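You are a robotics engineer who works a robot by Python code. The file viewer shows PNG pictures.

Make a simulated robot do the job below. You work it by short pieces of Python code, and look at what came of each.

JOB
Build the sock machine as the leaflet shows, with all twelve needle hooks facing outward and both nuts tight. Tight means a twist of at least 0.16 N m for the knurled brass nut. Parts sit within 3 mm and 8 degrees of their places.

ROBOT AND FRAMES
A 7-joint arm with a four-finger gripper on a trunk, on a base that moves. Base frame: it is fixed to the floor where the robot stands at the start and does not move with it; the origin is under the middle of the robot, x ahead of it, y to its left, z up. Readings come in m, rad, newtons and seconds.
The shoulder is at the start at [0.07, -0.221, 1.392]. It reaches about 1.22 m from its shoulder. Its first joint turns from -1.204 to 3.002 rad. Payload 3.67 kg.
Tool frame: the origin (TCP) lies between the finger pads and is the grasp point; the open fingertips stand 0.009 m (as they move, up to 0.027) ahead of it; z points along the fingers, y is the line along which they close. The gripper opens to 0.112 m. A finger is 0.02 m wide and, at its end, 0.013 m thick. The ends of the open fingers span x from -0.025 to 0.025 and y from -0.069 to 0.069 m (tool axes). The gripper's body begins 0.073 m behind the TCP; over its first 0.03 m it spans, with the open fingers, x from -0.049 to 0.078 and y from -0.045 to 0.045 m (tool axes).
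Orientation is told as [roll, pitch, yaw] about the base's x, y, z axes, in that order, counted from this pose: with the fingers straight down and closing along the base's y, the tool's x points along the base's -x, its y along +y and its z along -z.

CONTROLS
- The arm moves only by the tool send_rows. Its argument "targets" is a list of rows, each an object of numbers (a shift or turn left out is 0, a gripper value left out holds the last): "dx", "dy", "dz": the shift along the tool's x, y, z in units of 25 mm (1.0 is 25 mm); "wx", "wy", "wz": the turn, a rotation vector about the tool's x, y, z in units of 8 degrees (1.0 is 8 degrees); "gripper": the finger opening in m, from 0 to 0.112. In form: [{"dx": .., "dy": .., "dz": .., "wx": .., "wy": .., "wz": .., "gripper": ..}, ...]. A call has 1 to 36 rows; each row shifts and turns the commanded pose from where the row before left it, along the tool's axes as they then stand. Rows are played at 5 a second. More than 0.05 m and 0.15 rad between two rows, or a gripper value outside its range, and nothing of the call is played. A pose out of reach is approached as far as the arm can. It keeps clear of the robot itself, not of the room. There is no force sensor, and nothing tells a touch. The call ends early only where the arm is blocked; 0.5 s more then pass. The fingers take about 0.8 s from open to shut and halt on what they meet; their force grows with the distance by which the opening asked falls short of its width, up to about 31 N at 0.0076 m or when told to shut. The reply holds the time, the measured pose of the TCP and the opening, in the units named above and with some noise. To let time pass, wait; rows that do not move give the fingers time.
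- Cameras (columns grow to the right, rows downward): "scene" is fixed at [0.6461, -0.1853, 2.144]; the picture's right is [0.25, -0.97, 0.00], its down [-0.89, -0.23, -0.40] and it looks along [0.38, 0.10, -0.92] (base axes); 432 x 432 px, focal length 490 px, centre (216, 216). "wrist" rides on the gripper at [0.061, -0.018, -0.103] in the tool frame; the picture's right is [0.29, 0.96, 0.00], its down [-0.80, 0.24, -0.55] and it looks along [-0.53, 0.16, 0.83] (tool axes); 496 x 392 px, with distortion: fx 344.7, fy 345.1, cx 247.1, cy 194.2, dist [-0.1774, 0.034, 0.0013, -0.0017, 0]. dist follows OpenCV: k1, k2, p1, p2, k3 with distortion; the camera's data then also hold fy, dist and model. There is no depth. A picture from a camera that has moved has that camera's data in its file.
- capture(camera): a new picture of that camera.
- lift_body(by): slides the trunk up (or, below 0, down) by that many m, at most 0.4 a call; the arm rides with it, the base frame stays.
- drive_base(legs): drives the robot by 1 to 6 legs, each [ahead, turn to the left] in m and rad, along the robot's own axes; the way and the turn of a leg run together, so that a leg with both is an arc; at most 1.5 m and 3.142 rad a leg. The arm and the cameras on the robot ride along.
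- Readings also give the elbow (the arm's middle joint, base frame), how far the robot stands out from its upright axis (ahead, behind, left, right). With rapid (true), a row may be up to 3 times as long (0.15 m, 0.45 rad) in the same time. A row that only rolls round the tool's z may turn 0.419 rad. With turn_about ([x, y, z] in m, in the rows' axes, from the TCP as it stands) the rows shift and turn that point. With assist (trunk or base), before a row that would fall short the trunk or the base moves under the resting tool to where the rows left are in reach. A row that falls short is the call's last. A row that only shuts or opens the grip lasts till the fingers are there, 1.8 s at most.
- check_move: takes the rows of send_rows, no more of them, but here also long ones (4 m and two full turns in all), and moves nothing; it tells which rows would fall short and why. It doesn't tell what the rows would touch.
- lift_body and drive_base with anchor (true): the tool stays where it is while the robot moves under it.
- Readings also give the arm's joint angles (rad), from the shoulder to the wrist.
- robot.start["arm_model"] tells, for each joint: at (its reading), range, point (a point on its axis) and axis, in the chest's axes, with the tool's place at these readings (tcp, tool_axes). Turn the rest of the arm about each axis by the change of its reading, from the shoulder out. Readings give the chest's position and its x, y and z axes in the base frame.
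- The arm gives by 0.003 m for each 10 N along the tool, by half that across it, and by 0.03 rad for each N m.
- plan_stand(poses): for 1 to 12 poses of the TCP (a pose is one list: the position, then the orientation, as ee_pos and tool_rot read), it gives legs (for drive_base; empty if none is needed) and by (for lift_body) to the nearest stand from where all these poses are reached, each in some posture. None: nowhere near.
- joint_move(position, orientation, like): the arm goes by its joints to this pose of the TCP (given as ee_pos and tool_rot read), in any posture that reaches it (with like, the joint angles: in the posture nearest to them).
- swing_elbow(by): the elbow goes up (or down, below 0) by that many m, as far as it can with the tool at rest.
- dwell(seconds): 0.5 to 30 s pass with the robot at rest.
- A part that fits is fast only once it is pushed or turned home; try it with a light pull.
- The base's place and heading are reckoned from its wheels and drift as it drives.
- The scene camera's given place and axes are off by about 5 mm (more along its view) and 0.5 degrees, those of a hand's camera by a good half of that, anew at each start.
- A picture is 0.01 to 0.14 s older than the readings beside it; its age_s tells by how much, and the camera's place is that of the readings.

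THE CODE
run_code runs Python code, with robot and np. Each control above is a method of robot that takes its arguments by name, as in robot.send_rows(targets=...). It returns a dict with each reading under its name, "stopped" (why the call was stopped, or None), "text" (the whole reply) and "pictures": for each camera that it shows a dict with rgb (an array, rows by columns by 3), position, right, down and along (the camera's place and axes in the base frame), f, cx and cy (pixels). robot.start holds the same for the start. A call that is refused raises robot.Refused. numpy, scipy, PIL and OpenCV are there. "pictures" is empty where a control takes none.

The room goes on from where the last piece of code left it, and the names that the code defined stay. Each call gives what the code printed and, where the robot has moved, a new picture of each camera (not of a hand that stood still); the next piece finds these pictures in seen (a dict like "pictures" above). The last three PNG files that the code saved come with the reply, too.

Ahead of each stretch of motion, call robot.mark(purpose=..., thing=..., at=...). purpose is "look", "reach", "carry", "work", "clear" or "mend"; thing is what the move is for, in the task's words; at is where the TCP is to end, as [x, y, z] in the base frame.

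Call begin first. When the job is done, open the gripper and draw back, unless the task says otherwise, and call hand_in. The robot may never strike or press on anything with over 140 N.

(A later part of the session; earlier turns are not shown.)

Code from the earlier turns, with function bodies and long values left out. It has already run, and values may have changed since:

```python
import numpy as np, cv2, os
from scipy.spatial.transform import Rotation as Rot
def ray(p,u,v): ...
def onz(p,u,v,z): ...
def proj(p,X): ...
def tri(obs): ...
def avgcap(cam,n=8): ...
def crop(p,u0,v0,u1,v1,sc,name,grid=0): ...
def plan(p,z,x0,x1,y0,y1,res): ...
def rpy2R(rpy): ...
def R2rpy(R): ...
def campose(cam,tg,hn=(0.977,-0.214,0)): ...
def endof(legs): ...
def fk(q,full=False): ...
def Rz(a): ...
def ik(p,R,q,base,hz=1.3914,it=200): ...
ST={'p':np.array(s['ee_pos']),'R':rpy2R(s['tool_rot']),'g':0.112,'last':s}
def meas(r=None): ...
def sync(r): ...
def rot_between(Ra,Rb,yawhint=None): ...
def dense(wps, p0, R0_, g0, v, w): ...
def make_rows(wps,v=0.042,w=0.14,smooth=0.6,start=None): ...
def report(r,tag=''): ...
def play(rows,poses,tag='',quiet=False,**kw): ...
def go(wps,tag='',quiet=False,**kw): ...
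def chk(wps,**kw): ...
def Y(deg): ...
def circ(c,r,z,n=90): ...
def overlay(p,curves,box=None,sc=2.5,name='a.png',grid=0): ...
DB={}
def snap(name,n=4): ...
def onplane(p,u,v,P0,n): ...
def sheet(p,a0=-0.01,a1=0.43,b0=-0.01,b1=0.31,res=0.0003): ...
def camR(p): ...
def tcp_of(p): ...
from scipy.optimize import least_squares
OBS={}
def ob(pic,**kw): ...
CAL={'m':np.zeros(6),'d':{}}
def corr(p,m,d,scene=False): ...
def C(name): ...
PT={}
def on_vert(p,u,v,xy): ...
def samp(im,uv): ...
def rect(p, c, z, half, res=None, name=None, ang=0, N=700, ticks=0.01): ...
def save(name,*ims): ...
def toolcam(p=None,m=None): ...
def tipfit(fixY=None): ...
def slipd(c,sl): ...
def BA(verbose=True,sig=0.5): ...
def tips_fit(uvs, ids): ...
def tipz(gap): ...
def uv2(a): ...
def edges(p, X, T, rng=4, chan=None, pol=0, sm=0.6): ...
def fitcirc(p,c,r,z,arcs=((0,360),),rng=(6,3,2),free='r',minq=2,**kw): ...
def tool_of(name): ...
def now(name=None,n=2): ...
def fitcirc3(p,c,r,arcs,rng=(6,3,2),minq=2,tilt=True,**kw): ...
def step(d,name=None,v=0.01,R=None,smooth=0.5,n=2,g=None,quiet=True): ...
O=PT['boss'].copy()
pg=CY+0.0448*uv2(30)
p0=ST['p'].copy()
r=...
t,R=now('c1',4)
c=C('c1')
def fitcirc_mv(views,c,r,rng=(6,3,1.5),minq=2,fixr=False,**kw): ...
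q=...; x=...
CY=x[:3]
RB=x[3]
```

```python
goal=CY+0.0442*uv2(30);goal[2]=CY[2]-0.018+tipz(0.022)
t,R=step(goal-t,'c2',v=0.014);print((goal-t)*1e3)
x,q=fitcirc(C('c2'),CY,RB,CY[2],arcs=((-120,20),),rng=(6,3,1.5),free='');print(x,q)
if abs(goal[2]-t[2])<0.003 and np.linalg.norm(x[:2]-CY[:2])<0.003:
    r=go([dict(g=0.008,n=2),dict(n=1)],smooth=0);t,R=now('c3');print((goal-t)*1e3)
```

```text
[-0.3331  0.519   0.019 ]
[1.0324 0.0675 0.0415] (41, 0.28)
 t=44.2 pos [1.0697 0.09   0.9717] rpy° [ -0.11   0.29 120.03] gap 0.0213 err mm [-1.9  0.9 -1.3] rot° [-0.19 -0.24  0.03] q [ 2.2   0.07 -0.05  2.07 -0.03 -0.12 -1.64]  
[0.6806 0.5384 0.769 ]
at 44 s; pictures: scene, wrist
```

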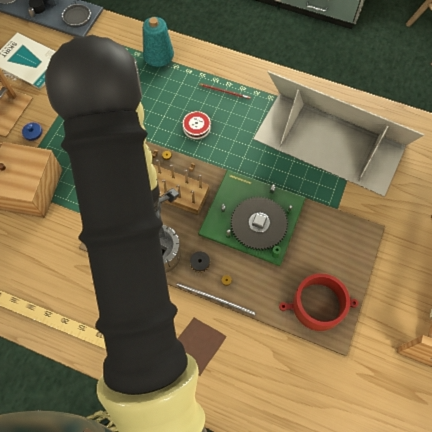

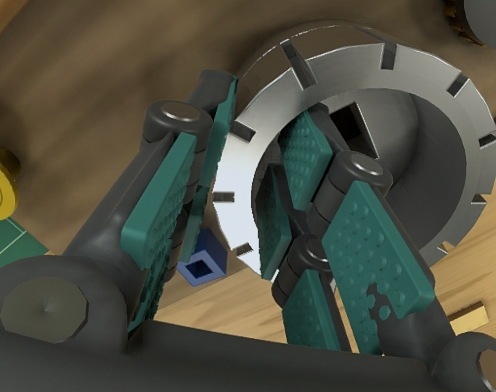

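```python
tc=toolcam(DB['c3']);CH0=R.T@(CY-t);print(CH0)
x,q=fitcirc3(tc,CH0,RB,((-120,-60),(-30,95)),rng=(4,2,1.5),tilt=False);print(x,q);CH=x[:3]
Rc=Y(126.4);pp=O-Rc@CH;pp[2]=0.9355+0.008+0.0845
robot.mark(purpose='carry',thing='needle cylinder',at=[float(pp[0]),float(pp[1]),1.0025])
p0=ST['p'].copy();OFF=np.array([0.0008,0.0,-0.0004])
r=go([dict(p=p0+[0,0,0.015],v=0.012),dict(p=p0+[0,-0.005,0.075],v=0.03),dict(p=np.r_[pp[:2],1.05]-OFF,R=Rc),dict(p=pp-OFF,v=0.012)]);t,R=now('c4',4)
tc=toolcam(DB['c4'])
for tl in (False,True):
    x,q=fitcirc3(tc,CH,RB,((-120,-60),(-30,95)),rng=(4,2,1.5),tilt=tl);print(x,q)
print((t-ST['p'])*1e3,(t+R@x[:3]-O)*1e3,np.degrees(rot_between(Rc,R)))
overlay(C('c4'),[PT[k] for k in ('cstud','postA','pstud','postB','sock','plFR','plNL')],grid=50);
```

```text
[-0.0002  0.0434  0.008 ]
[ 0.0009  0.0443  0.0076 -0.     -0.    ] (61, 0.13)
 t=48.2 pos [ 1.2092 -0.1492  1.0277] rpy° [  0.06  -0.17 126.34] gap 0.0213 err mm [-0.8 -0.9 -0.7] rot° [ 0.1   0.15 -0.06] q [ 2.34  0.48 -0.3   1.88 -0.24 -0.37 -2.03]  
[ 0.0006  0.0452  0.0099  0.     -0.    ] (46, 0.32)
[0.0007 0.0449 0.0098 0.0391 0.0007] (62, 0.07)
[ 1.3542 -1.0529 -0.5292] [-0.0616 -1.2073 82.6137] [ 0.1264  0.0968 -0.1141]
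at 48 s; pictures: scene, wrist, a.png
```

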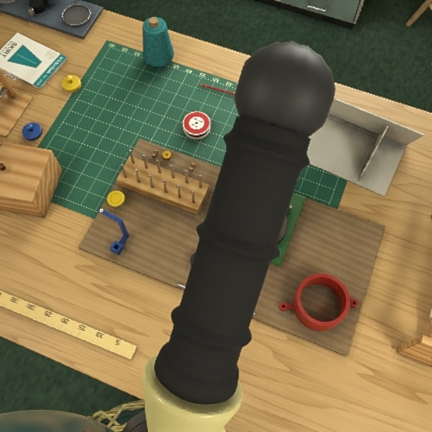

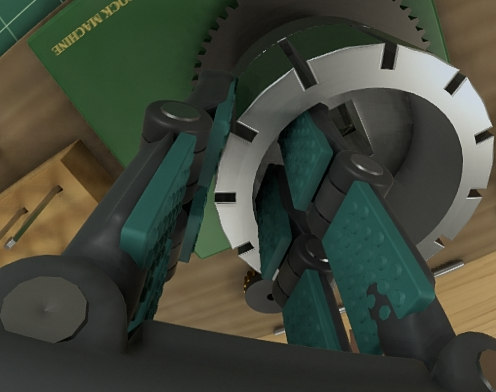

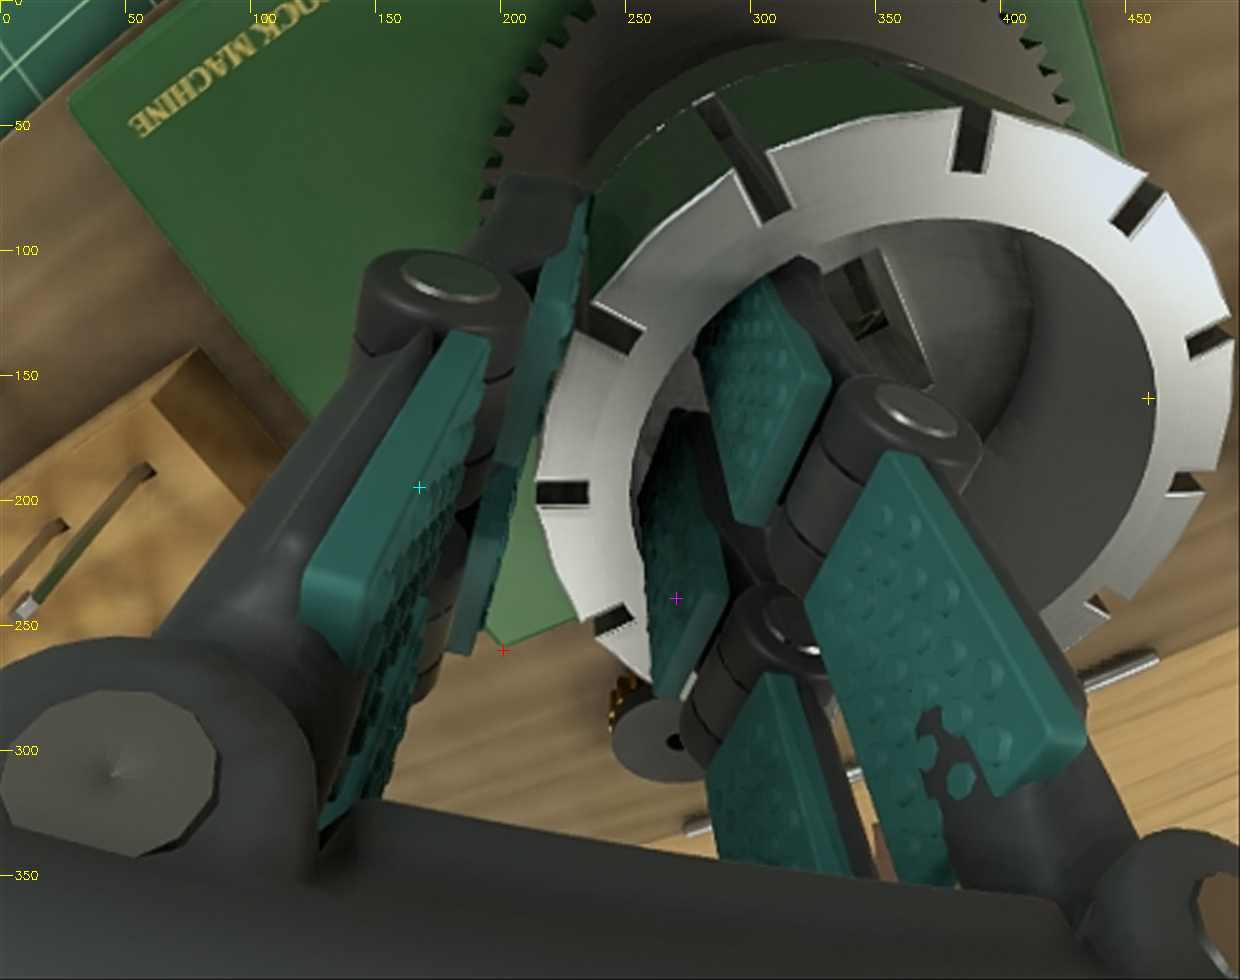

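```python
SW=0.0019;RS0=0.0473;RS1=0.0553
def cylmodel(slots,arcs,sw=None):
    sw=sw or SW;X=[];T=[]
    for a0,a1 in arcs:
        a=np.radians(np.arange(a0,a1,3.));X+=list(RB*np.c_[np.cos(a),np.sin(a),0*a]);T+=list(np.c_[-np.sin(a),np.cos(a),0*a])
    for k in slots:
        u=uv2(k);w=uv2(k+90)
        for r_ in np.linspace(RS0+0.002,RS1-0.002,4):
            for sg in (-1,1): X.append(u*r_+w*sg*sw);T.append(u*sg)
    return np.array(X),np.array(T)
def fitpose(p,X,T,c,Rm,rng=(3,2,1.5),minq=2,wrot=(0,0,0),wpos=(0,0,0),**kw):
    x=np.zeros(6)
    def pose(x): return c+x[:3],Rot.from_rotvec(x[3:]).as_matrix()@Rm
    for g in rng:
        cc,RR=pose(x);m,n,q=edges(p,X@RR.T+cc,T@RR.T,g,**kw);ok=q>minq
        def f(x):
            cc,RR=pose(x);return np.r_[((proj(p,X@RR.T+cc)-m)*n).sum(1)[ok],x[3:]*np.array(wrot),x[:3]*np.array(wpos)]
        rr=least_squares(f,x,x_scale=1e-3,loss='cauchy',f_scale=0.4);x=rr.x
    return pose(x)+((int(ok.sum()),round(float(np.median(np.abs(rr.fun[:-6]))),2)),)
X,T=cylmodel([-105,-75,-45,-15,15,45,75],((-120,-60),(-30,95)))
cc,RR,q=fitpose(tc,X,T,x[:3],Rot.from_rotvec([x[3],x[4],0]).as_matrix());print(cc,np.degrees(Rot.from_matrix(RR).as_rotvec()),q)
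CHp,CHR=cc,RR
# desired world pose of the model frame: model z down, slot at model angle -105 (15 deg past the grip) 
ax=R@CHR;print('slot world angles',[np.degrees(np.arctan2(*(ax@uv2(k))[1::-1])).round(2) for k in (-105,-75,-45,-15)])
```

```text
[0.0007 0.0449 0.01  ] [ 2.0737  0.1364 -1.524 ] (116, 0.13)
slot world angles [np.float64(52.82), np.float64(22.8), np.float64(-7.21), np.float64(-37.2)]
at 48 s; pictures: none, as the robot has not moved
```

```python
Rt=Y(126.5)@CHR.T
def aim(t,R,Rt,ph,pw):
    # command so that the tool point ph comes to pw with tool turned to Rt
    Rcmd=(Rt@R.T)@ST['R'];d=(pw-Rt@ph)-t;return d,Rcmd
d,Rcmd=aim(t,R,Rt,CHp,np.r_[O[:2],0.9355+0.003+0.076])
t,R=step(d,'c5',R=Rcmd,v=0.005)
bot=t+R@(CHp+CHR@[0,0,0.076]);print('bottom err',(bot-O)*1e3,np.degrees(rot_between(Rt,R)))
if np.linalg.norm((bot-O)[:2])<0.002:
    e=bot-O
    t,R=step([-0.6*e[0],-0.6*e[1],0.9165-bot[2]],'c6',v=0.006,n=4,quiet=False)
    tc=toolcam(DB['c6']);cc,RR,q=fitpose(tc,X,T,CHp,CHR);print(cc,np.degrees(Rot.from_matrix(RR).as_rotvec()),q)
    print('top',t+R@cc,'axis',R@RR[:,2],'cmd err',(t-ST['p'])*1e3)
```

```text
bottom err [-0.7373  2.8252  3.6981] [-0.1479 -0.0105  0.0339]
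at 49 s; pictures: scene, wrist
```

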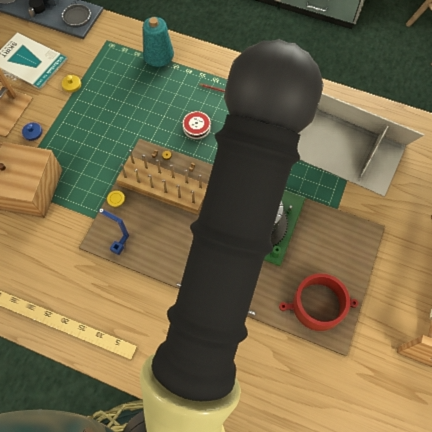

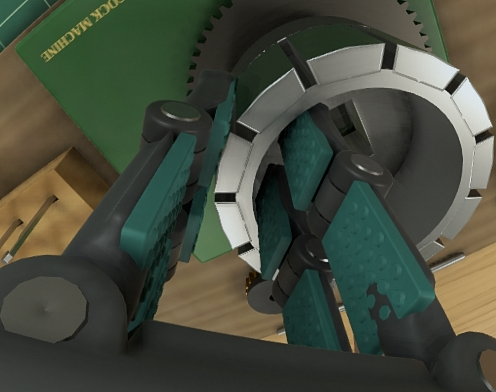

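```python
print('before',(t-ST['p'])*1e3,(meas()[0]-ST['p'])*1e3,ST['last']['chest position'],ST['last']['joint angles'])
for i in range(2):
    r=robot.dwell(seconds=0.5);ST['last']=r;t,R=now('c5');print(r['time_s'],(t-ST['p'])*1e3,(meas()[0]-ST['p'])*1e3,r['chest position'],r['joint angles'])
for nm in ('c4','c5'):
    c=C(nm);print(nm,proj(c,PT['plNL']),proj(c,PT['pinion']))
save('a.png',crop(DB['c4'],180,235,300,315,5,None,10),crop(DB['c5'],180,235,300,315,5,None,10))
```

```text
before [0.5857 2.0117 0.0587] [-0.0382  0.4125  0.03  ] [0.4101, 0.0295, 1.3941] [2.313, 0.456, -0.3, 1.862, -0.229, -0.401, -2.004]
49.8 [0.4263 2.0153 0.1908] [-0.1382  0.4125  0.13  ] [0.4101, 0.0295, 1.3941] [2.313, 0.456, -0.3, 1.862, -0.229, -0.401, -2.004]
50.3 [0.4376 1.9239 0.1881] [-0.2382  0.3125  0.13  ] [0.4101, 0.0295, 1.3941] [2.313, 0.456, -0.3, 1.862, -0.229, -0.401, -2.004]
c4 [[201.1827 260.1461]] [[271.6021 297.8423]]
c5 [[202.6963 261.8409]] [[275.1188 296.6188]]
at 50 s; pictures: scene, wrist, a.png
```

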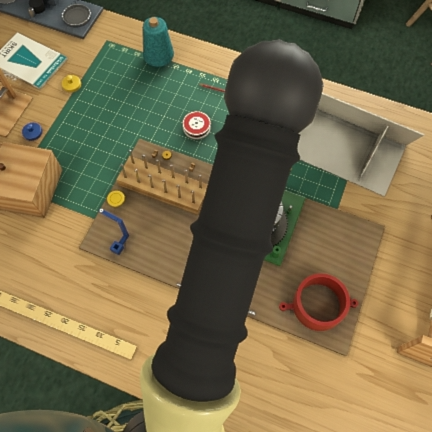

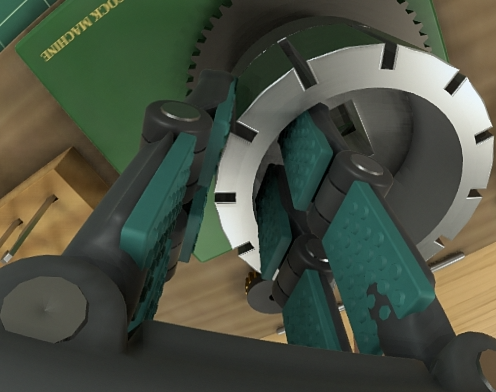

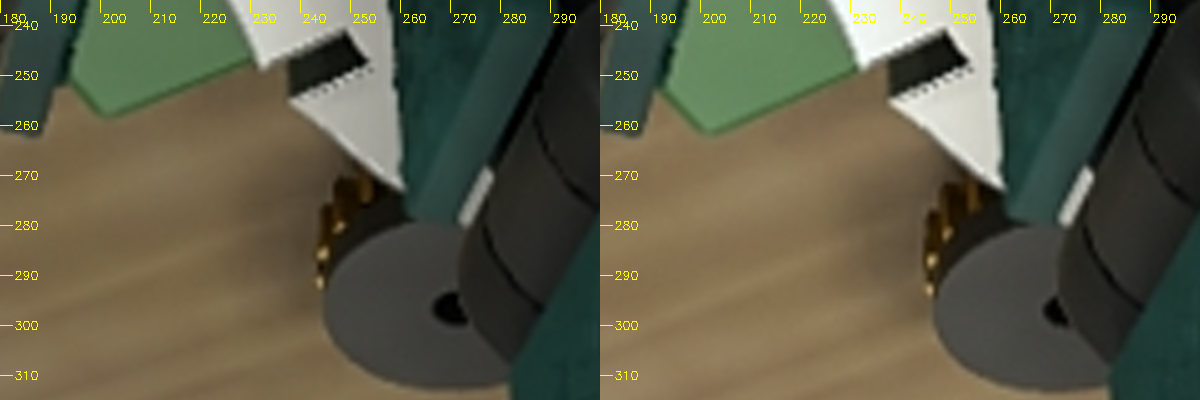

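```python
bot=t+R@(CHp+CHR@[0,0,0.076]);p0=ST['p'].copy()
r=go([dict(p=p0+[0.0011,-0.0015,-0.002],v=0.004),dict(p=p0+[0.0011,-0.0015,0.916-bot[2]],v=0.006)],smooth=0.5);t,R=now('c6',4)
tc=toolcam(DB['c6']);cc,RR,q=fitpose(tc,X,T,CHp,CHR);print(cc,np.degrees(Rot.from_matrix(RR).as_rotvec()),q)
print('top',t+R@cc,'axis',R@RR[:,2],'cmd err',(t-ST['p'])*1e3)
```

```text
t=51.8 pos [ 1.2119 -0.1499  1.0022] rpy° [  2.35  -0.06 125.13] gap 0.0213 err mm [-0.1 -0.7  2.1] rot° [-0.07  0.29  0.04] q [ 2.27  0.47 -0.29  1.84 -0.24 -0.38 -2.  ]  
[0.0007 0.0449 0.01  ] [ 2.0805  0.1508 -1.5224] (117, 0.14)
top [ 1.1763 -0.1743  0.9941] axis [-0.0034 -0.0045 -1.    ] cmd err [0.9308 1.543  2.0916]
at 52 s; pictures: scene, wrist
```

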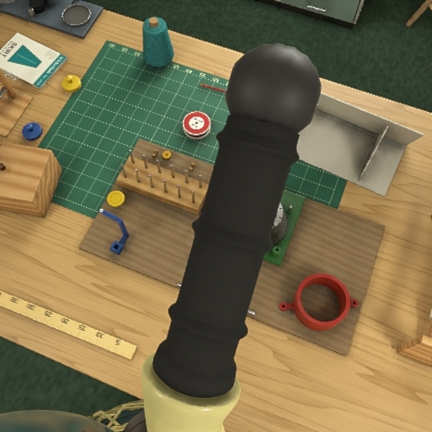

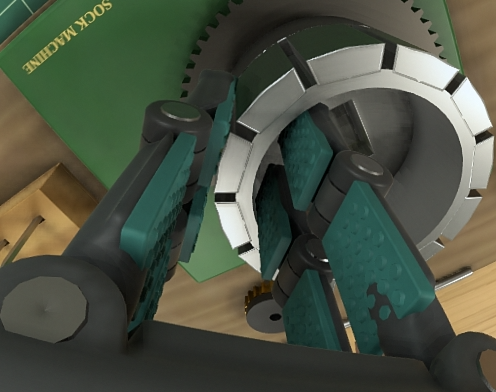

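```python
robot.mark(purpose='clear',thing='needle cylinder',at=[1.211,-0.149,1.05])
p0=ST['p'].copy()
r=go([dict(p=p0+[0,0,0.002],g=0.046,n=2),dict(p=p0+[0,0,0.05],v=0.025)],quiet=True,smooth=0.4)
robot.mark(purpose='reach',thing='red cam shell',at=[1.027,-0.422,0.965])
r=go([dict(p=[1.15,-0.235,1.085],R=Y(75),g=0.07)]);t,R=now('s1',6);print((t-ST['p'])*1e3)
overlay(C('s1'),[PT[k] for k in ('cstud','postA','pstud','postB','sock','plFR','plNL')]+[circ(O,RB,0.994)],grid=50);
```

```text
t=56.8 pos [ 1.1497 -0.2333  1.0852] rpy° [-0.11 -0.11 74.94] gap 0.0695 err mm [-0.3  1.7  0.2] rot° [ 0.08 -0.14 -0.06] q [ 2.49  0.43 -0.55  2.04  0.1  -0.35 -1.58]  
[-0.3092  0.5283  0.9103]
at 57 s; pictures: scene, wrist, a.png
```

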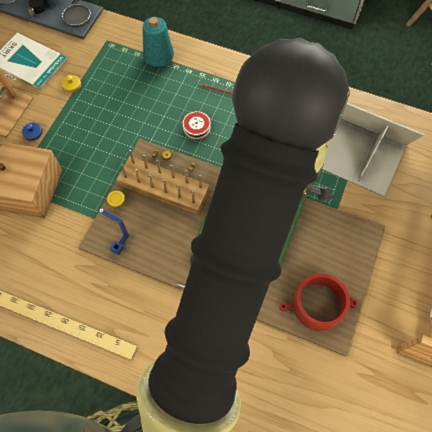

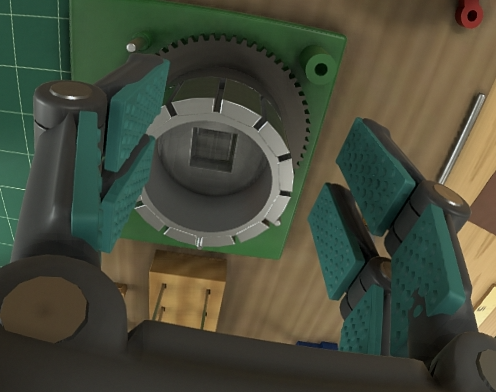

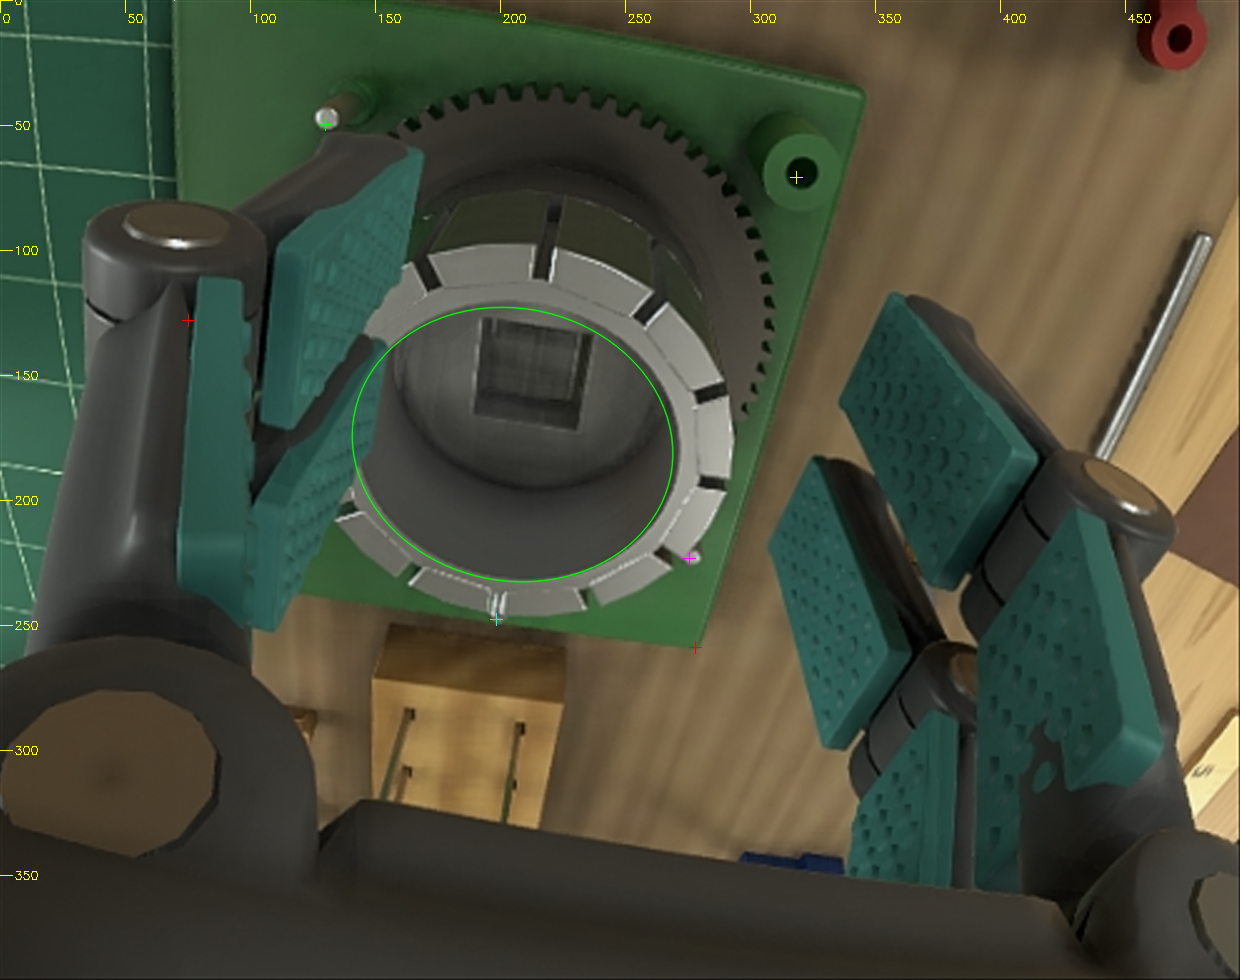

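```python
ob('s1',postA=(130.6,47),sock=(320.6,69),postB=(277,222.8),plNL=(279.5,259.5),earL=(472,15.2))
n,sd=BA(False);O=PT['boss'].copy();print(O,CAL['e']['s1']*1e3)
def cylworld(c,slots,arcs,c0,yaw0=-8.5,**kw):
    X,T=cylmodel(slots,arcs);cc,RR,q=fitpose(c,X,T,np.array(c0,float),Rz(np.radians(yaw0)),**kw);return cc,np.degrees(Rot.from_matrix(RR).as_rotvec()),q
print(cylworld(C('s1'),[-120,-90,-60,-150,180,150,120,60],((-180,-60),(40,180)),[O[0],O[1],0.994],wrot=(300,300,0)))
SH=(PT['earL']+PT['earR'])/2;print(SH,PT['earL'],PT['earR'])
pg=SH+0.059*uv2(-57)
r=go([dict(p=[1.06,-0.39,1.05],R=Y(40),g=0.05),dict(p=[pg[0],pg[1],1.0],R=Y(33),g=0.045,v=0.025)]);t,R=now('s2',6);print((t-ST['p'])*1e3)
overlay(C('s2'),[PT['earL'],PT['earR'],circ(SH,0.057,0.945),circ(SH,0.067,0.945)],grid=50);
```

```text
[ 1.1755 -0.1756  0.9357] [ 0.4853  0.8336 -0.6403  0.0745 -1.252  -0.1905]
(array([ 1.1749, -0.1765,  0.9952]), array([ 0.129 , -0.0475, -8.4504]), (151, 0.09))
[ 0.9937 -0.3728  0.8969] [ 0.9675 -0.2839  0.8971] [ 1.0199 -0.4616  0.8968]
 t=59.4 pos [ 1.0257 -0.4229  1.    ] rpy° [ 0.17  0.06 33.46] gap 0.0452 err mm [-0.1 -0.7  0. ] rot° [0.11 0.14 0.46] q [ 2.58  0.73 -0.87  2.1   0.26 -0.16 -1.4 ]  
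[ 1.0576 -1.0676 -0.4573]
at 59 s; pictures: scene, wrist, a.png
```

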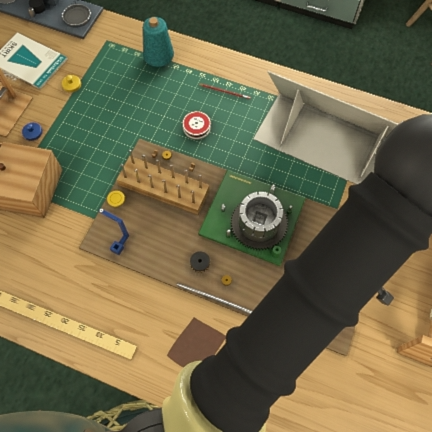

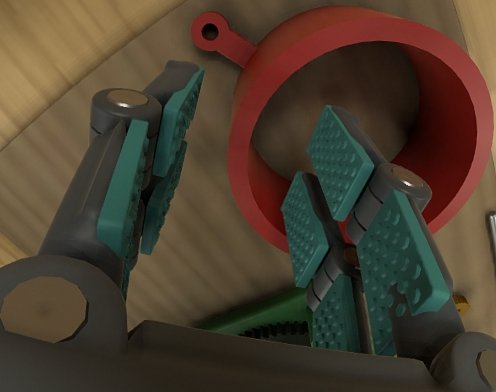

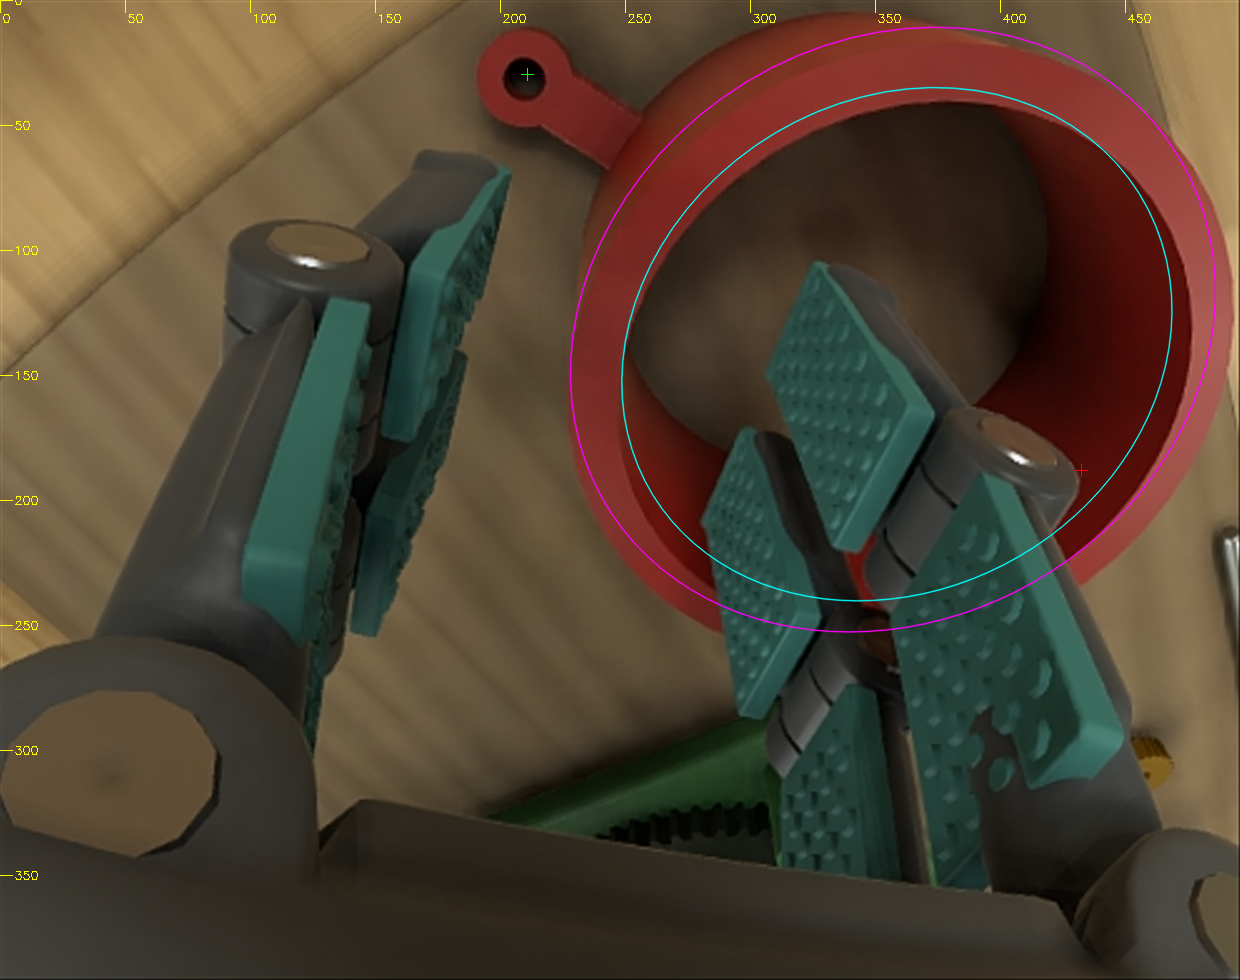

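```python
ob('s2',earR=(209.8,31.6));n,sd=BA();O=PT['boss'].copy();SH=(PT['earL']+PT['earR'])/2;print(SH,PT['earL'],PT['earR'],np.linalg.norm(PT['earL']-PT['earR']),np.linalg.norm(PT['postA']-PT['postB']))
c=C('s2')
for z in (0.949,0.952,0.955):
    print(z,fitcirc(c,SH,0.057,z,arcs=((-220,-20),(110,140)),rng=(8,4,1.5)),fitcirc(C('S'),SH,0.057,z,arcs=((0,360),),rng=(2,1.5)))
print('bottom',fitcirc(c,SH,0.057,0.887,arcs=((-40,0),(70,140)),rng=(8,4,1.5)))
print('ear hole',fitcirc(c,PT['earR'],0.0045,PT['earR'][2],rng=(3,1.5)))
print('post',fitcirc(C('s1'),PT['postA'],0.003,PT['postA'][2],rng=(2,1.5)))
save('a.png',crop(DB['s2'],185,5,265,75,7,None,10),crop(DB['g10'],130,205,310,330,4.5,None,10))
```

```text
cam in tool [ 0.0566 -0.0169 -0.0961] [-0.1599 -0.0956  0.1506] sd [0.3864 0.5057 0.7242] [0.1467 0.148  0.0691] slip [ 0.0001 -0.0019  0.    ] tip [0.0562 0.009 ]
S rms 0.12 worst sp2 0.33 [-2.3 -2.6  7.3] [ 0.17 -0.19 -0.57]
g1 rms 0.17 worst pstud 0.4 [-0.1 -0.7 -0. ] [-0.06  0.03  0.04]
g2 rms 0.09 worst earR 0.13 [-0.1  0.4  0.1] [ 0.02  0.01 -0.02]
g8 rms 0.14 worst pstud 0.25 [-0.2  0.2  0.1] [ 0.02 -0.   -0.  ]
g9 rms 0.26 worst pstud 0.42 [-0.  -0.4  0.1] [ 0.    0.03 -0.  ]
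s1 rms 0.31 worst plNL 0.86 [ 0.6  0.8 -0.6] [ 0.   -0.08 -0.01]
s2 rms 0.04 worst earR 0.06 [-0.1 -0.1 -0. ] [-0.01  0.01 -0.  ]
v0 rms 0.16 worst sp2 0.33 [ 0.1 -0.1 -0. ] [-0.02 -0.    0.  ]
v1 rms 0.18 worst boss 0.46 [-0.1  0.   0.4] [0.02 0.03 0.02]
[ 0.9942 -0.3727  0.8976] [ 0.9678 -0.284   0.8975] [ 1.0207 -0.4614  0.8977] 0.1851060805659026 0.18425061304575438
0.949 (array([ 0.9949, -0.3691,  0.0592]), (77, 0.06)) (array([ 0.9967, -0.3733,  0.0564]), (120, 0.05))
0.952 (array([ 0.9948, -0.3712,  0.0579]), (77, 0.06)) (array([ 0.9959, -0.3728,  0.0562]), (120, 0.05))
0.955 (array([ 0.9947, -0.3732,  0.0567]), (77, 0.06)) (array([ 0.995 , -0.3723,  0.0561]), (120, 0.05))
bottom (array([ 0.9947, -0.3733,  0.0568]), (20, 0.09))
ear hole (array([ 1.0208, -0.4614,  0.0046]), (120, 0.04))
post (array([ 1.2303, -0.2501,  0.003 ]), (120, 0.16))
at 59 s; pictures: a.png
```

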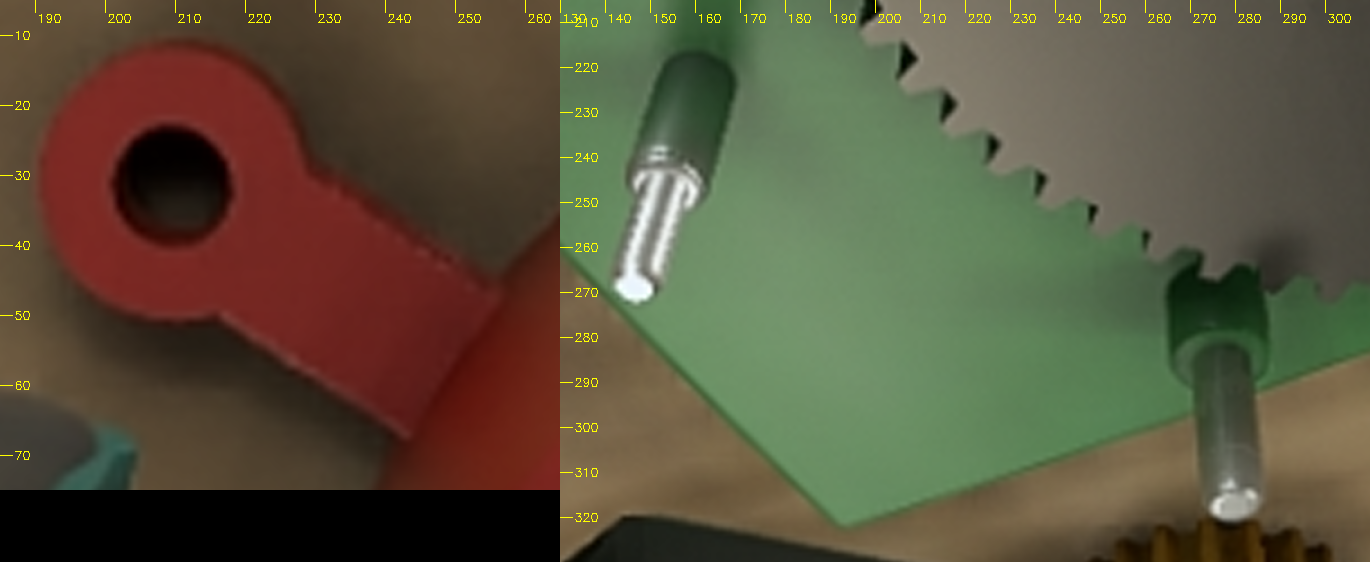

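```python
SHT=np.array([0.9947,-0.3732,0.955]);RSH=0.0567
t,R=tool_of('s2');goal=SHT+0.059*uv2(-57);goal[2]=SHT[2]-0.008+tipz(0.016)
t,R=step(goal-t,'s3',v=0.012,g=0.04);print((goal-t)*1e3)
x,q=fitcirc(C('s3'),SHT,RSH,SHT[2],arcs=((-210,-60),),rng=(6,3,1.5),free='');print(x,q)
if abs(goal[2]-t[2])<0.003 and np.linalg.norm(x[:2]-SHT[:2])<0.003:
    r=go([dict(g=0.003,n=2),dict(n=1)],smooth=0);t,R=now('s4',4);print((goal-t)*1e3)
overlay(C('s4'),[PT['earL'],PT['earR'],circ(SHT,RSH,0.955),circ(SHT,0.067,0.955)],sc=2,grid=50);
```

```text
[ 0.6374 -0.4625 -0.141 ]
[ 0.9928 -0.3733  0.0567] (36, 0.16)
 t=61.9 pos [ 1.0251 -0.4209  0.9743] rpy° [-0.11  0.   32.89] gap 0.0144 err mm [-0.8  0.6  0.2] rot° [-0.1  -0.06 -0.11] q [ 2.53  0.78 -0.83  2.08  0.26 -0.12 -1.39]  
[ 1.3292 -2.0437 -0.0286]
at 62 s; pictures: scene, wrist, a.png
```

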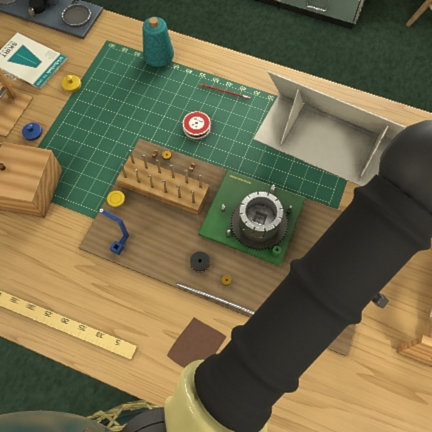

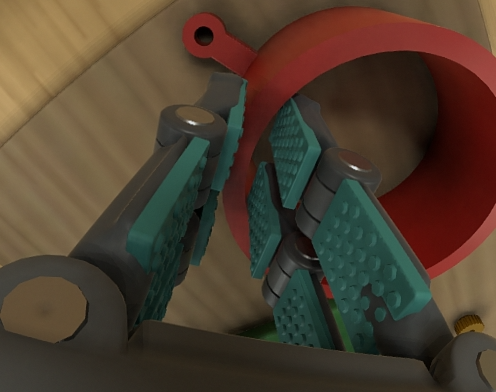

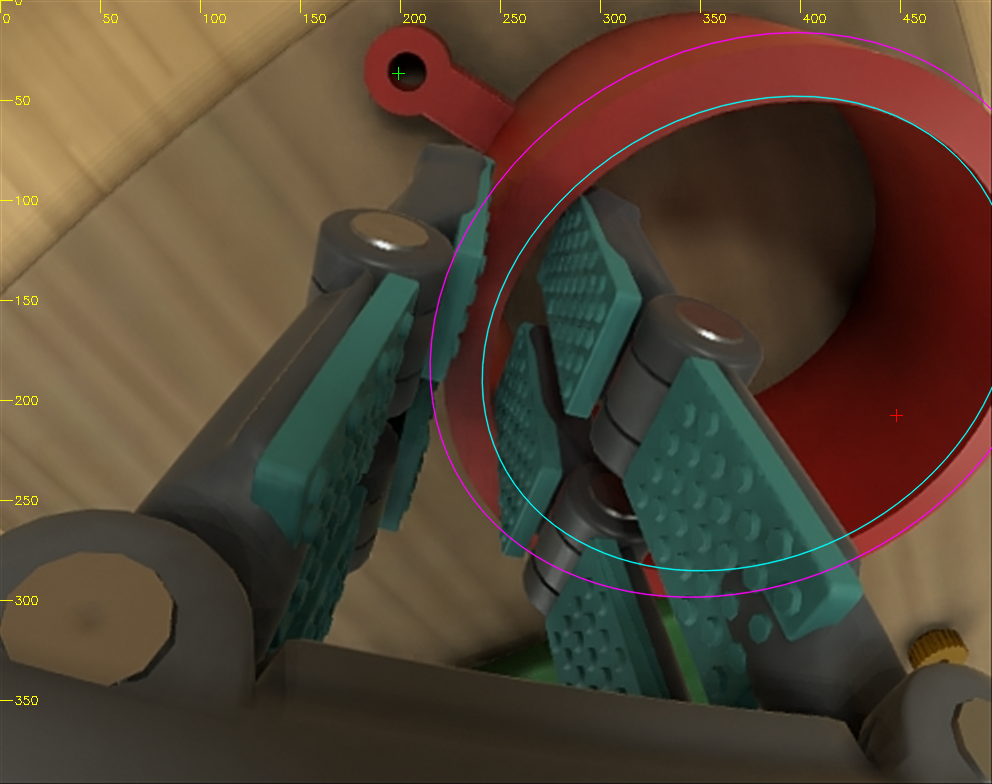

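```python
def arcpts(c,r,arcs,st=3.):
    a=np.radians(np.concatenate([np.arange(a0,a1,st) for a0,a1 in arcs]));return np.array(c)+r*np.c_[np.cos(a),np.sin(a),0*a],np.c_[-np.sin(a),np.cos(a),0*a]
def cat(*ms): return np.vstack([m[0] for m in ms]),np.vstack([m[1] for m in ms])
EA=-73.3
EAR=0.0923*uv2(EA)+[0,0,0.0573]
XS,TS=cat(arcpts([0,0,0],RSH,((-60,45),(100,150),(-135,-100))),arcpts([0,0,0.068],RSH,((70,150),)),arcpts(EAR,0.0046,((0,360),),12))
tc=toolcam(DB['s4']);cc,RR,q=fitpose(tc,XS,TS,np.array([0,0.059,0.019]),np.eye(3),rng=(6,3,2,1.5));print(cc,np.degrees(Rot.from_matrix(RR).as_rotvec()),q)
SHp,SHR=cc,RR
OC=np.array([1.1752,-0.1760,0.9948]);print(PT['postA'],PT['postB'],O)
aA=np.degrees(np.arctan2(*(PT['postA']-PT['postB'])[1::-1]));print(aA)
psi=aA+360-180+EA;print(psi)
Rt=Y(psi)@SHR.T;pp=np.r_[OC[:2],OC[2]+0.068+0.008]-Rt@SHp
robot.mark(purpose='carry',thing='red cam shell',at=[float(pp[0]),float(pp[1]),1.023])
p0=ST['p'].copy();OFF=np.array([0.0,0.0003,0.0])
r=go([dict(p=p0+[0,0,0.012],v=0.01),dict(p=p0+[0.005,0.005,0.09],v=0.03),dict(p=p0+[0.04,0.04,0.135],v=0.035),dict(p=np.r_[pp[:2],pp[2]+0.012]-OFF,R=Rt,v=0.035),dict(p=pp-OFF,v=0.01)]);t,R=now('s5',4)
tc=toolcam(DB['s5']);cc,RR,q=fitpose(tc,XS,TS,SHp,SHR,rng=(8,4,2,1.5));print(cc,np.degrees(Rot.from_matrix(RR).as_rotvec()),q);print((t-ST['p'])*1e3)
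overlay(C('s5'),[PT['postA'],circ(OC,RB,OC[2]),(XS@RR.T+cc)[:35]@R.T+t,t+R@(cc+RR@EAR),PT['sock'],PT['plFR']],grid=50);
```

```text
[0.0001 0.0584 0.0181] [-0.1326 -0.2698  0.4651] (96, 0.12)
[ 1.2303 -0.25    0.9424] [ 1.1208 -0.1017  0.942 ] [ 1.1756 -0.1757  0.9359]
-53.563244214976315
53.13675578502371
 t=65.4 pos [ 1.222  -0.2105  1.0874] rpy° [-0.23  0.17 53.8 ] gap 0.0147 err mm [-0.2  0.3 -1.7] rot° [ 0.02 -0.14  0.2 ] q [ 2.38  0.34 -0.53  1.87  0.3  -0.48 -1.31]  
[0.0003 0.058  0.0178] [ 4.1812 -4.5145  3.38  ] (77, 0.27)
[-0.3159  0.6757 -0.7993]
at 65 s; pictures: scene, wrist, a.png
```

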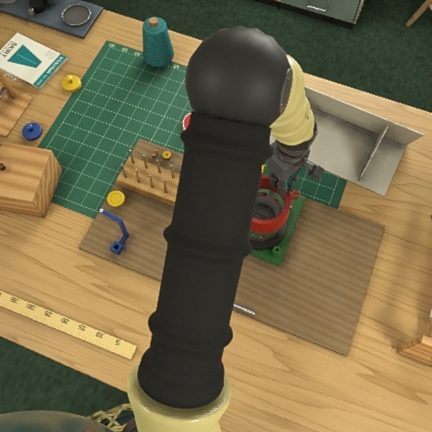

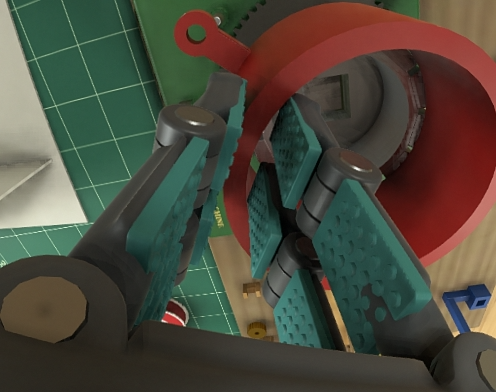

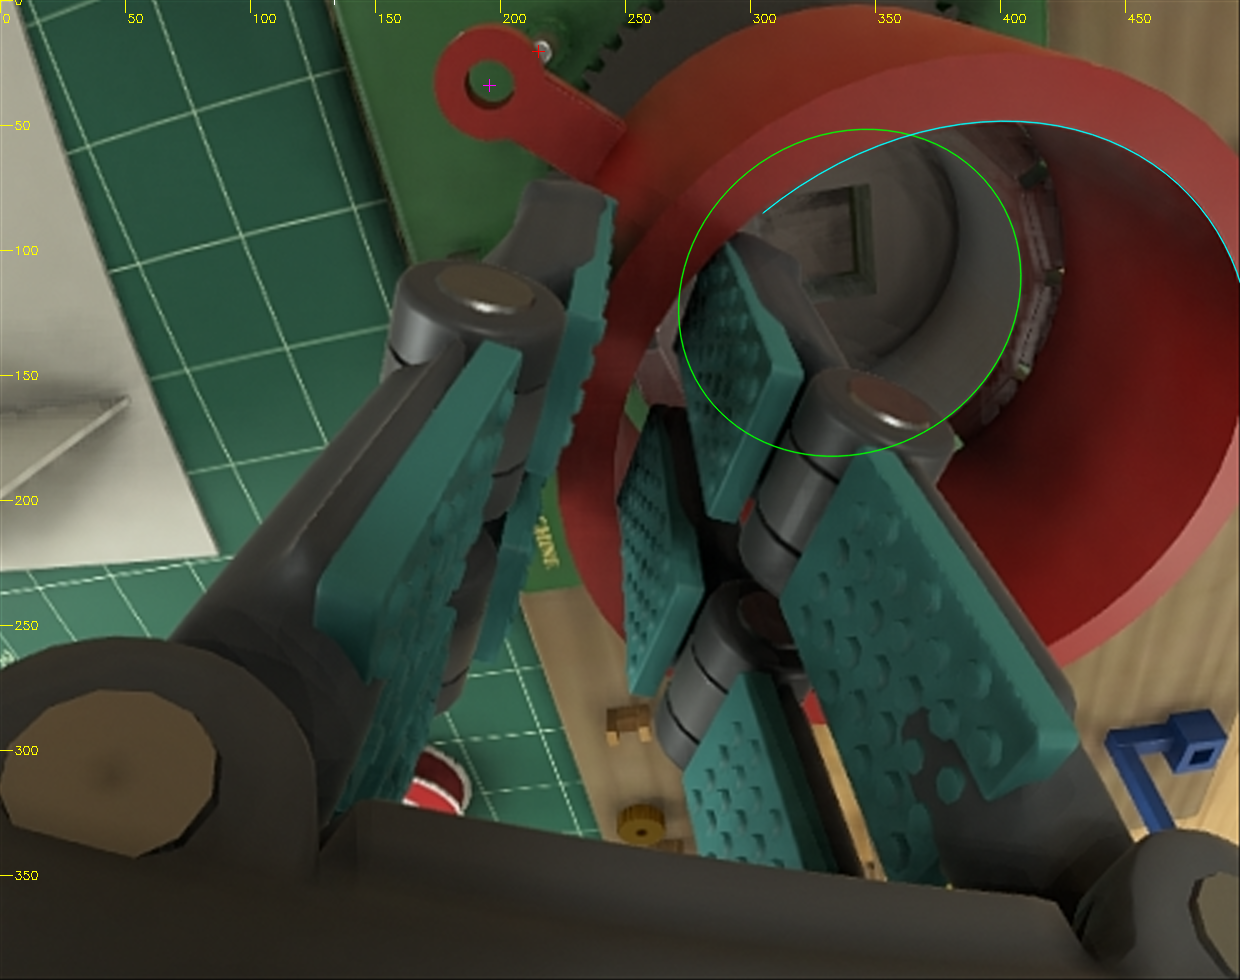

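```python
tc4=toolcam(DB['s4']);print('outer',fitcirc(tc4,SHp,0.067,SHp[2],arcs=((10,50),(115,140)),rng=(4,2)))
RSO=0.0672
XS,TS=cat(arcpts([0,0,0],RSH,((-50,45),(110,145),(-130,-100))),arcpts([0,0,0],RSO,((10,45),(120,142),(-130,-105))),arcpts([0,0,0.068],RSH,((70,140),)),arcpts(EAR,0.0046,((0,360),),12))
cc,RR,q=fitpose(tc4,XS,TS,SHp,np.eye(3),rng=(3,2,1.5));print('at pick',cc,np.degrees(Rot.from_matrix(RR).as_rotvec()),q);SHp0,SHR0=cc,RR
def sagfit(tc):
    best=None
    for sg in (2,3,4,5,6):
        Rs_=Rot.from_rotvec([np.radians(sg),0,0]).as_matrix();pv=np.array([0,0,0.023])
        o=fitpose(tc,XS,TS,pv+Rs_@(SHp0-pv),Rs_@SHR0,rng=(4,2,1.5))
        print(sg,o[0],np.degrees(Rot.from_matrix(o[1]).as_rotvec()),o[2])
        if best is None or o[2][0]/(o[2][1]+0.1)>best[2][0]/(best[2][1]+0.1): best=o
    return best
SHp,SHR,q=sagfit(tc)
overlay(tc,[arcpts([0,0,0],RSH,((0,363),))[0]@SHR.T+SHp,arcpts([0,0,0],RSO,((0,363),))[0]@SHR.T+SHp,arcpts([0,0,0.068],RSH,((0,363),))[0]@SHR.T+SHp,arcpts(EAR,0.0046,((0,363),))[0]@SHR.T+SHp],box=(160,0,496,280),sc=3);
```

```text
outer (array([-0.0002,  0.0581,  0.0665]), (6, 0.03))
at pick [0.0001 0.0584 0.0182] [-0.1134 -0.2765  0.4475] (88, 0.09)
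2 [0.0001 0.0582 0.0198] [ 4.0145 -2.6996  2.1879] (73, 0.18)
3 [0.0001 0.0586 0.0223] [ 3.9613 -0.7381  0.83  ] (77, 0.09)
4 [0.0001 0.0586 0.023 ] [3.7935 0.0177 0.3207] (82, 0.07)
5 [0.0001 0.0586 0.023 ] [3.7916 0.0229 0.3174] (82, 0.08)
6 [0.0001 0.059  0.025 ] [ 3.8277  1.4145 -0.6868] (80, 0.15)
at 65 s; pictures: a.png
```

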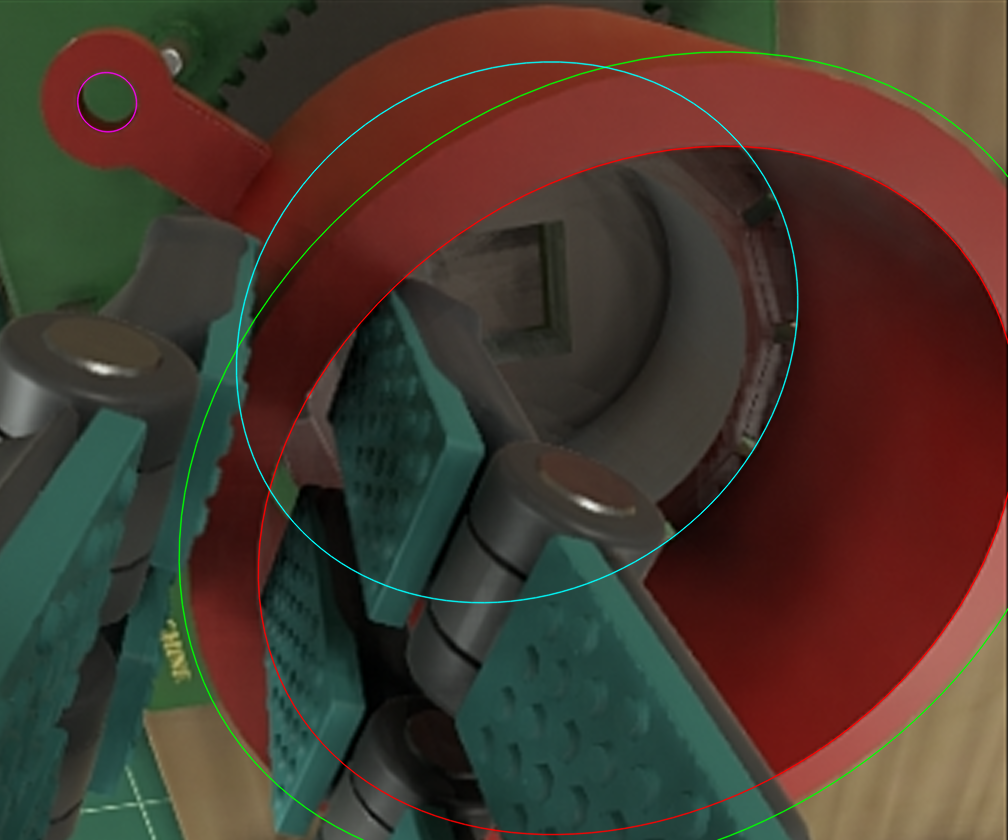

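```python
RSO=0.0666
XS,TS=cat(arcpts([0,0,0],RSH,((-50,45),(110,145),(-130,-100))),arcpts([0,0,0],RSO,((120,142),(-130,-105))),arcpts([0,0,0.068],RSH,((70,140),)),arcpts(EAR,0.0046,((0,360),),12))
def locate(name,pts,verbose=True):
    # refine the picture's pose from known points, with the commanded pose and readings as priors
    p=DB[name];names=list(pts)
    def f(d):
        return np.r_[(proj(corr(p,CAL['m'],d),np.array([PT[k] for k in names]))-np.array([pts[k] for k in names])).ravel()/0.6,d[:3]/0.0008,d[3:]/0.002]
    d=least_squares(f,np.zeros(6),x_scale=1e-3).x;CAL['d'][name]=d
    if verbose: print('located',d[:3]*1e3,np.degrees(d[3:]))
    return tool_of(name)
t,R=locate('s5',dict(postA=(217,20.3)));print((t-ST['p'])*1e3)
Rt=Y(psi)@SHR.T
d,Rcmd=aim(t,R,Rt,SHp,np.r_[OC[:2],OC[2]+0.068+0.004]);print(d)
t,R=step(d,'s6',R=Rcmd,v=0.004,n=4);print((t-ST['p'])*1e3,(meas()[0]-ST['p'])*1e3)
tc=toolcam(DB['s6']);SHp,SHR,q=fitpose(tc,XS,TS,SHp,SHR,rng=(4,2,1.5));print(SHp,np.degrees(Rot.from_matrix(SHR).as_rotvec()),q)
bot=t+R@(SHp+SHR@[0,0,0.068]);print('bottom',(bot-OC)*1e3,'axis',R@SHR[:,2])
c=C('s6');print('cyl seen at',fitcirc(c,OC,RB,OC[2],arcs=((90,160),),rng=(5,2),free=''))
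overlay(c,[PT['postA'],circ(OC,RB,OC[2]),circ(OC,0.0555,OC[2]),circ(bot,RSH,bot[2])],box=(160,0,496,280),sc=3,grid=20);
```

```text
located [ 0.7526 -0.235   0.0706] [-0.02   -0.066  -0.0065]
[ 0.5539  0.4048 -0.7248]
[ 0.0007 -0.0013 -0.0025]
[ 1.0599  1.2908 -1.1859] [ 0.8007  0.2743 -1.0029]
[0.0001 0.0587 0.0241] [4.6194 0.1982 0.2055] (103, 0.11)
bottom [ 1.2515 -0.3118  2.1074] axis [ 0.012  -0.0168 -0.9998]
cyl seen at (array([ 1.1756, -0.1755,  0.0415]), (16, 0.06))
at 66 s; pictures: scene, wrist, a.png
```

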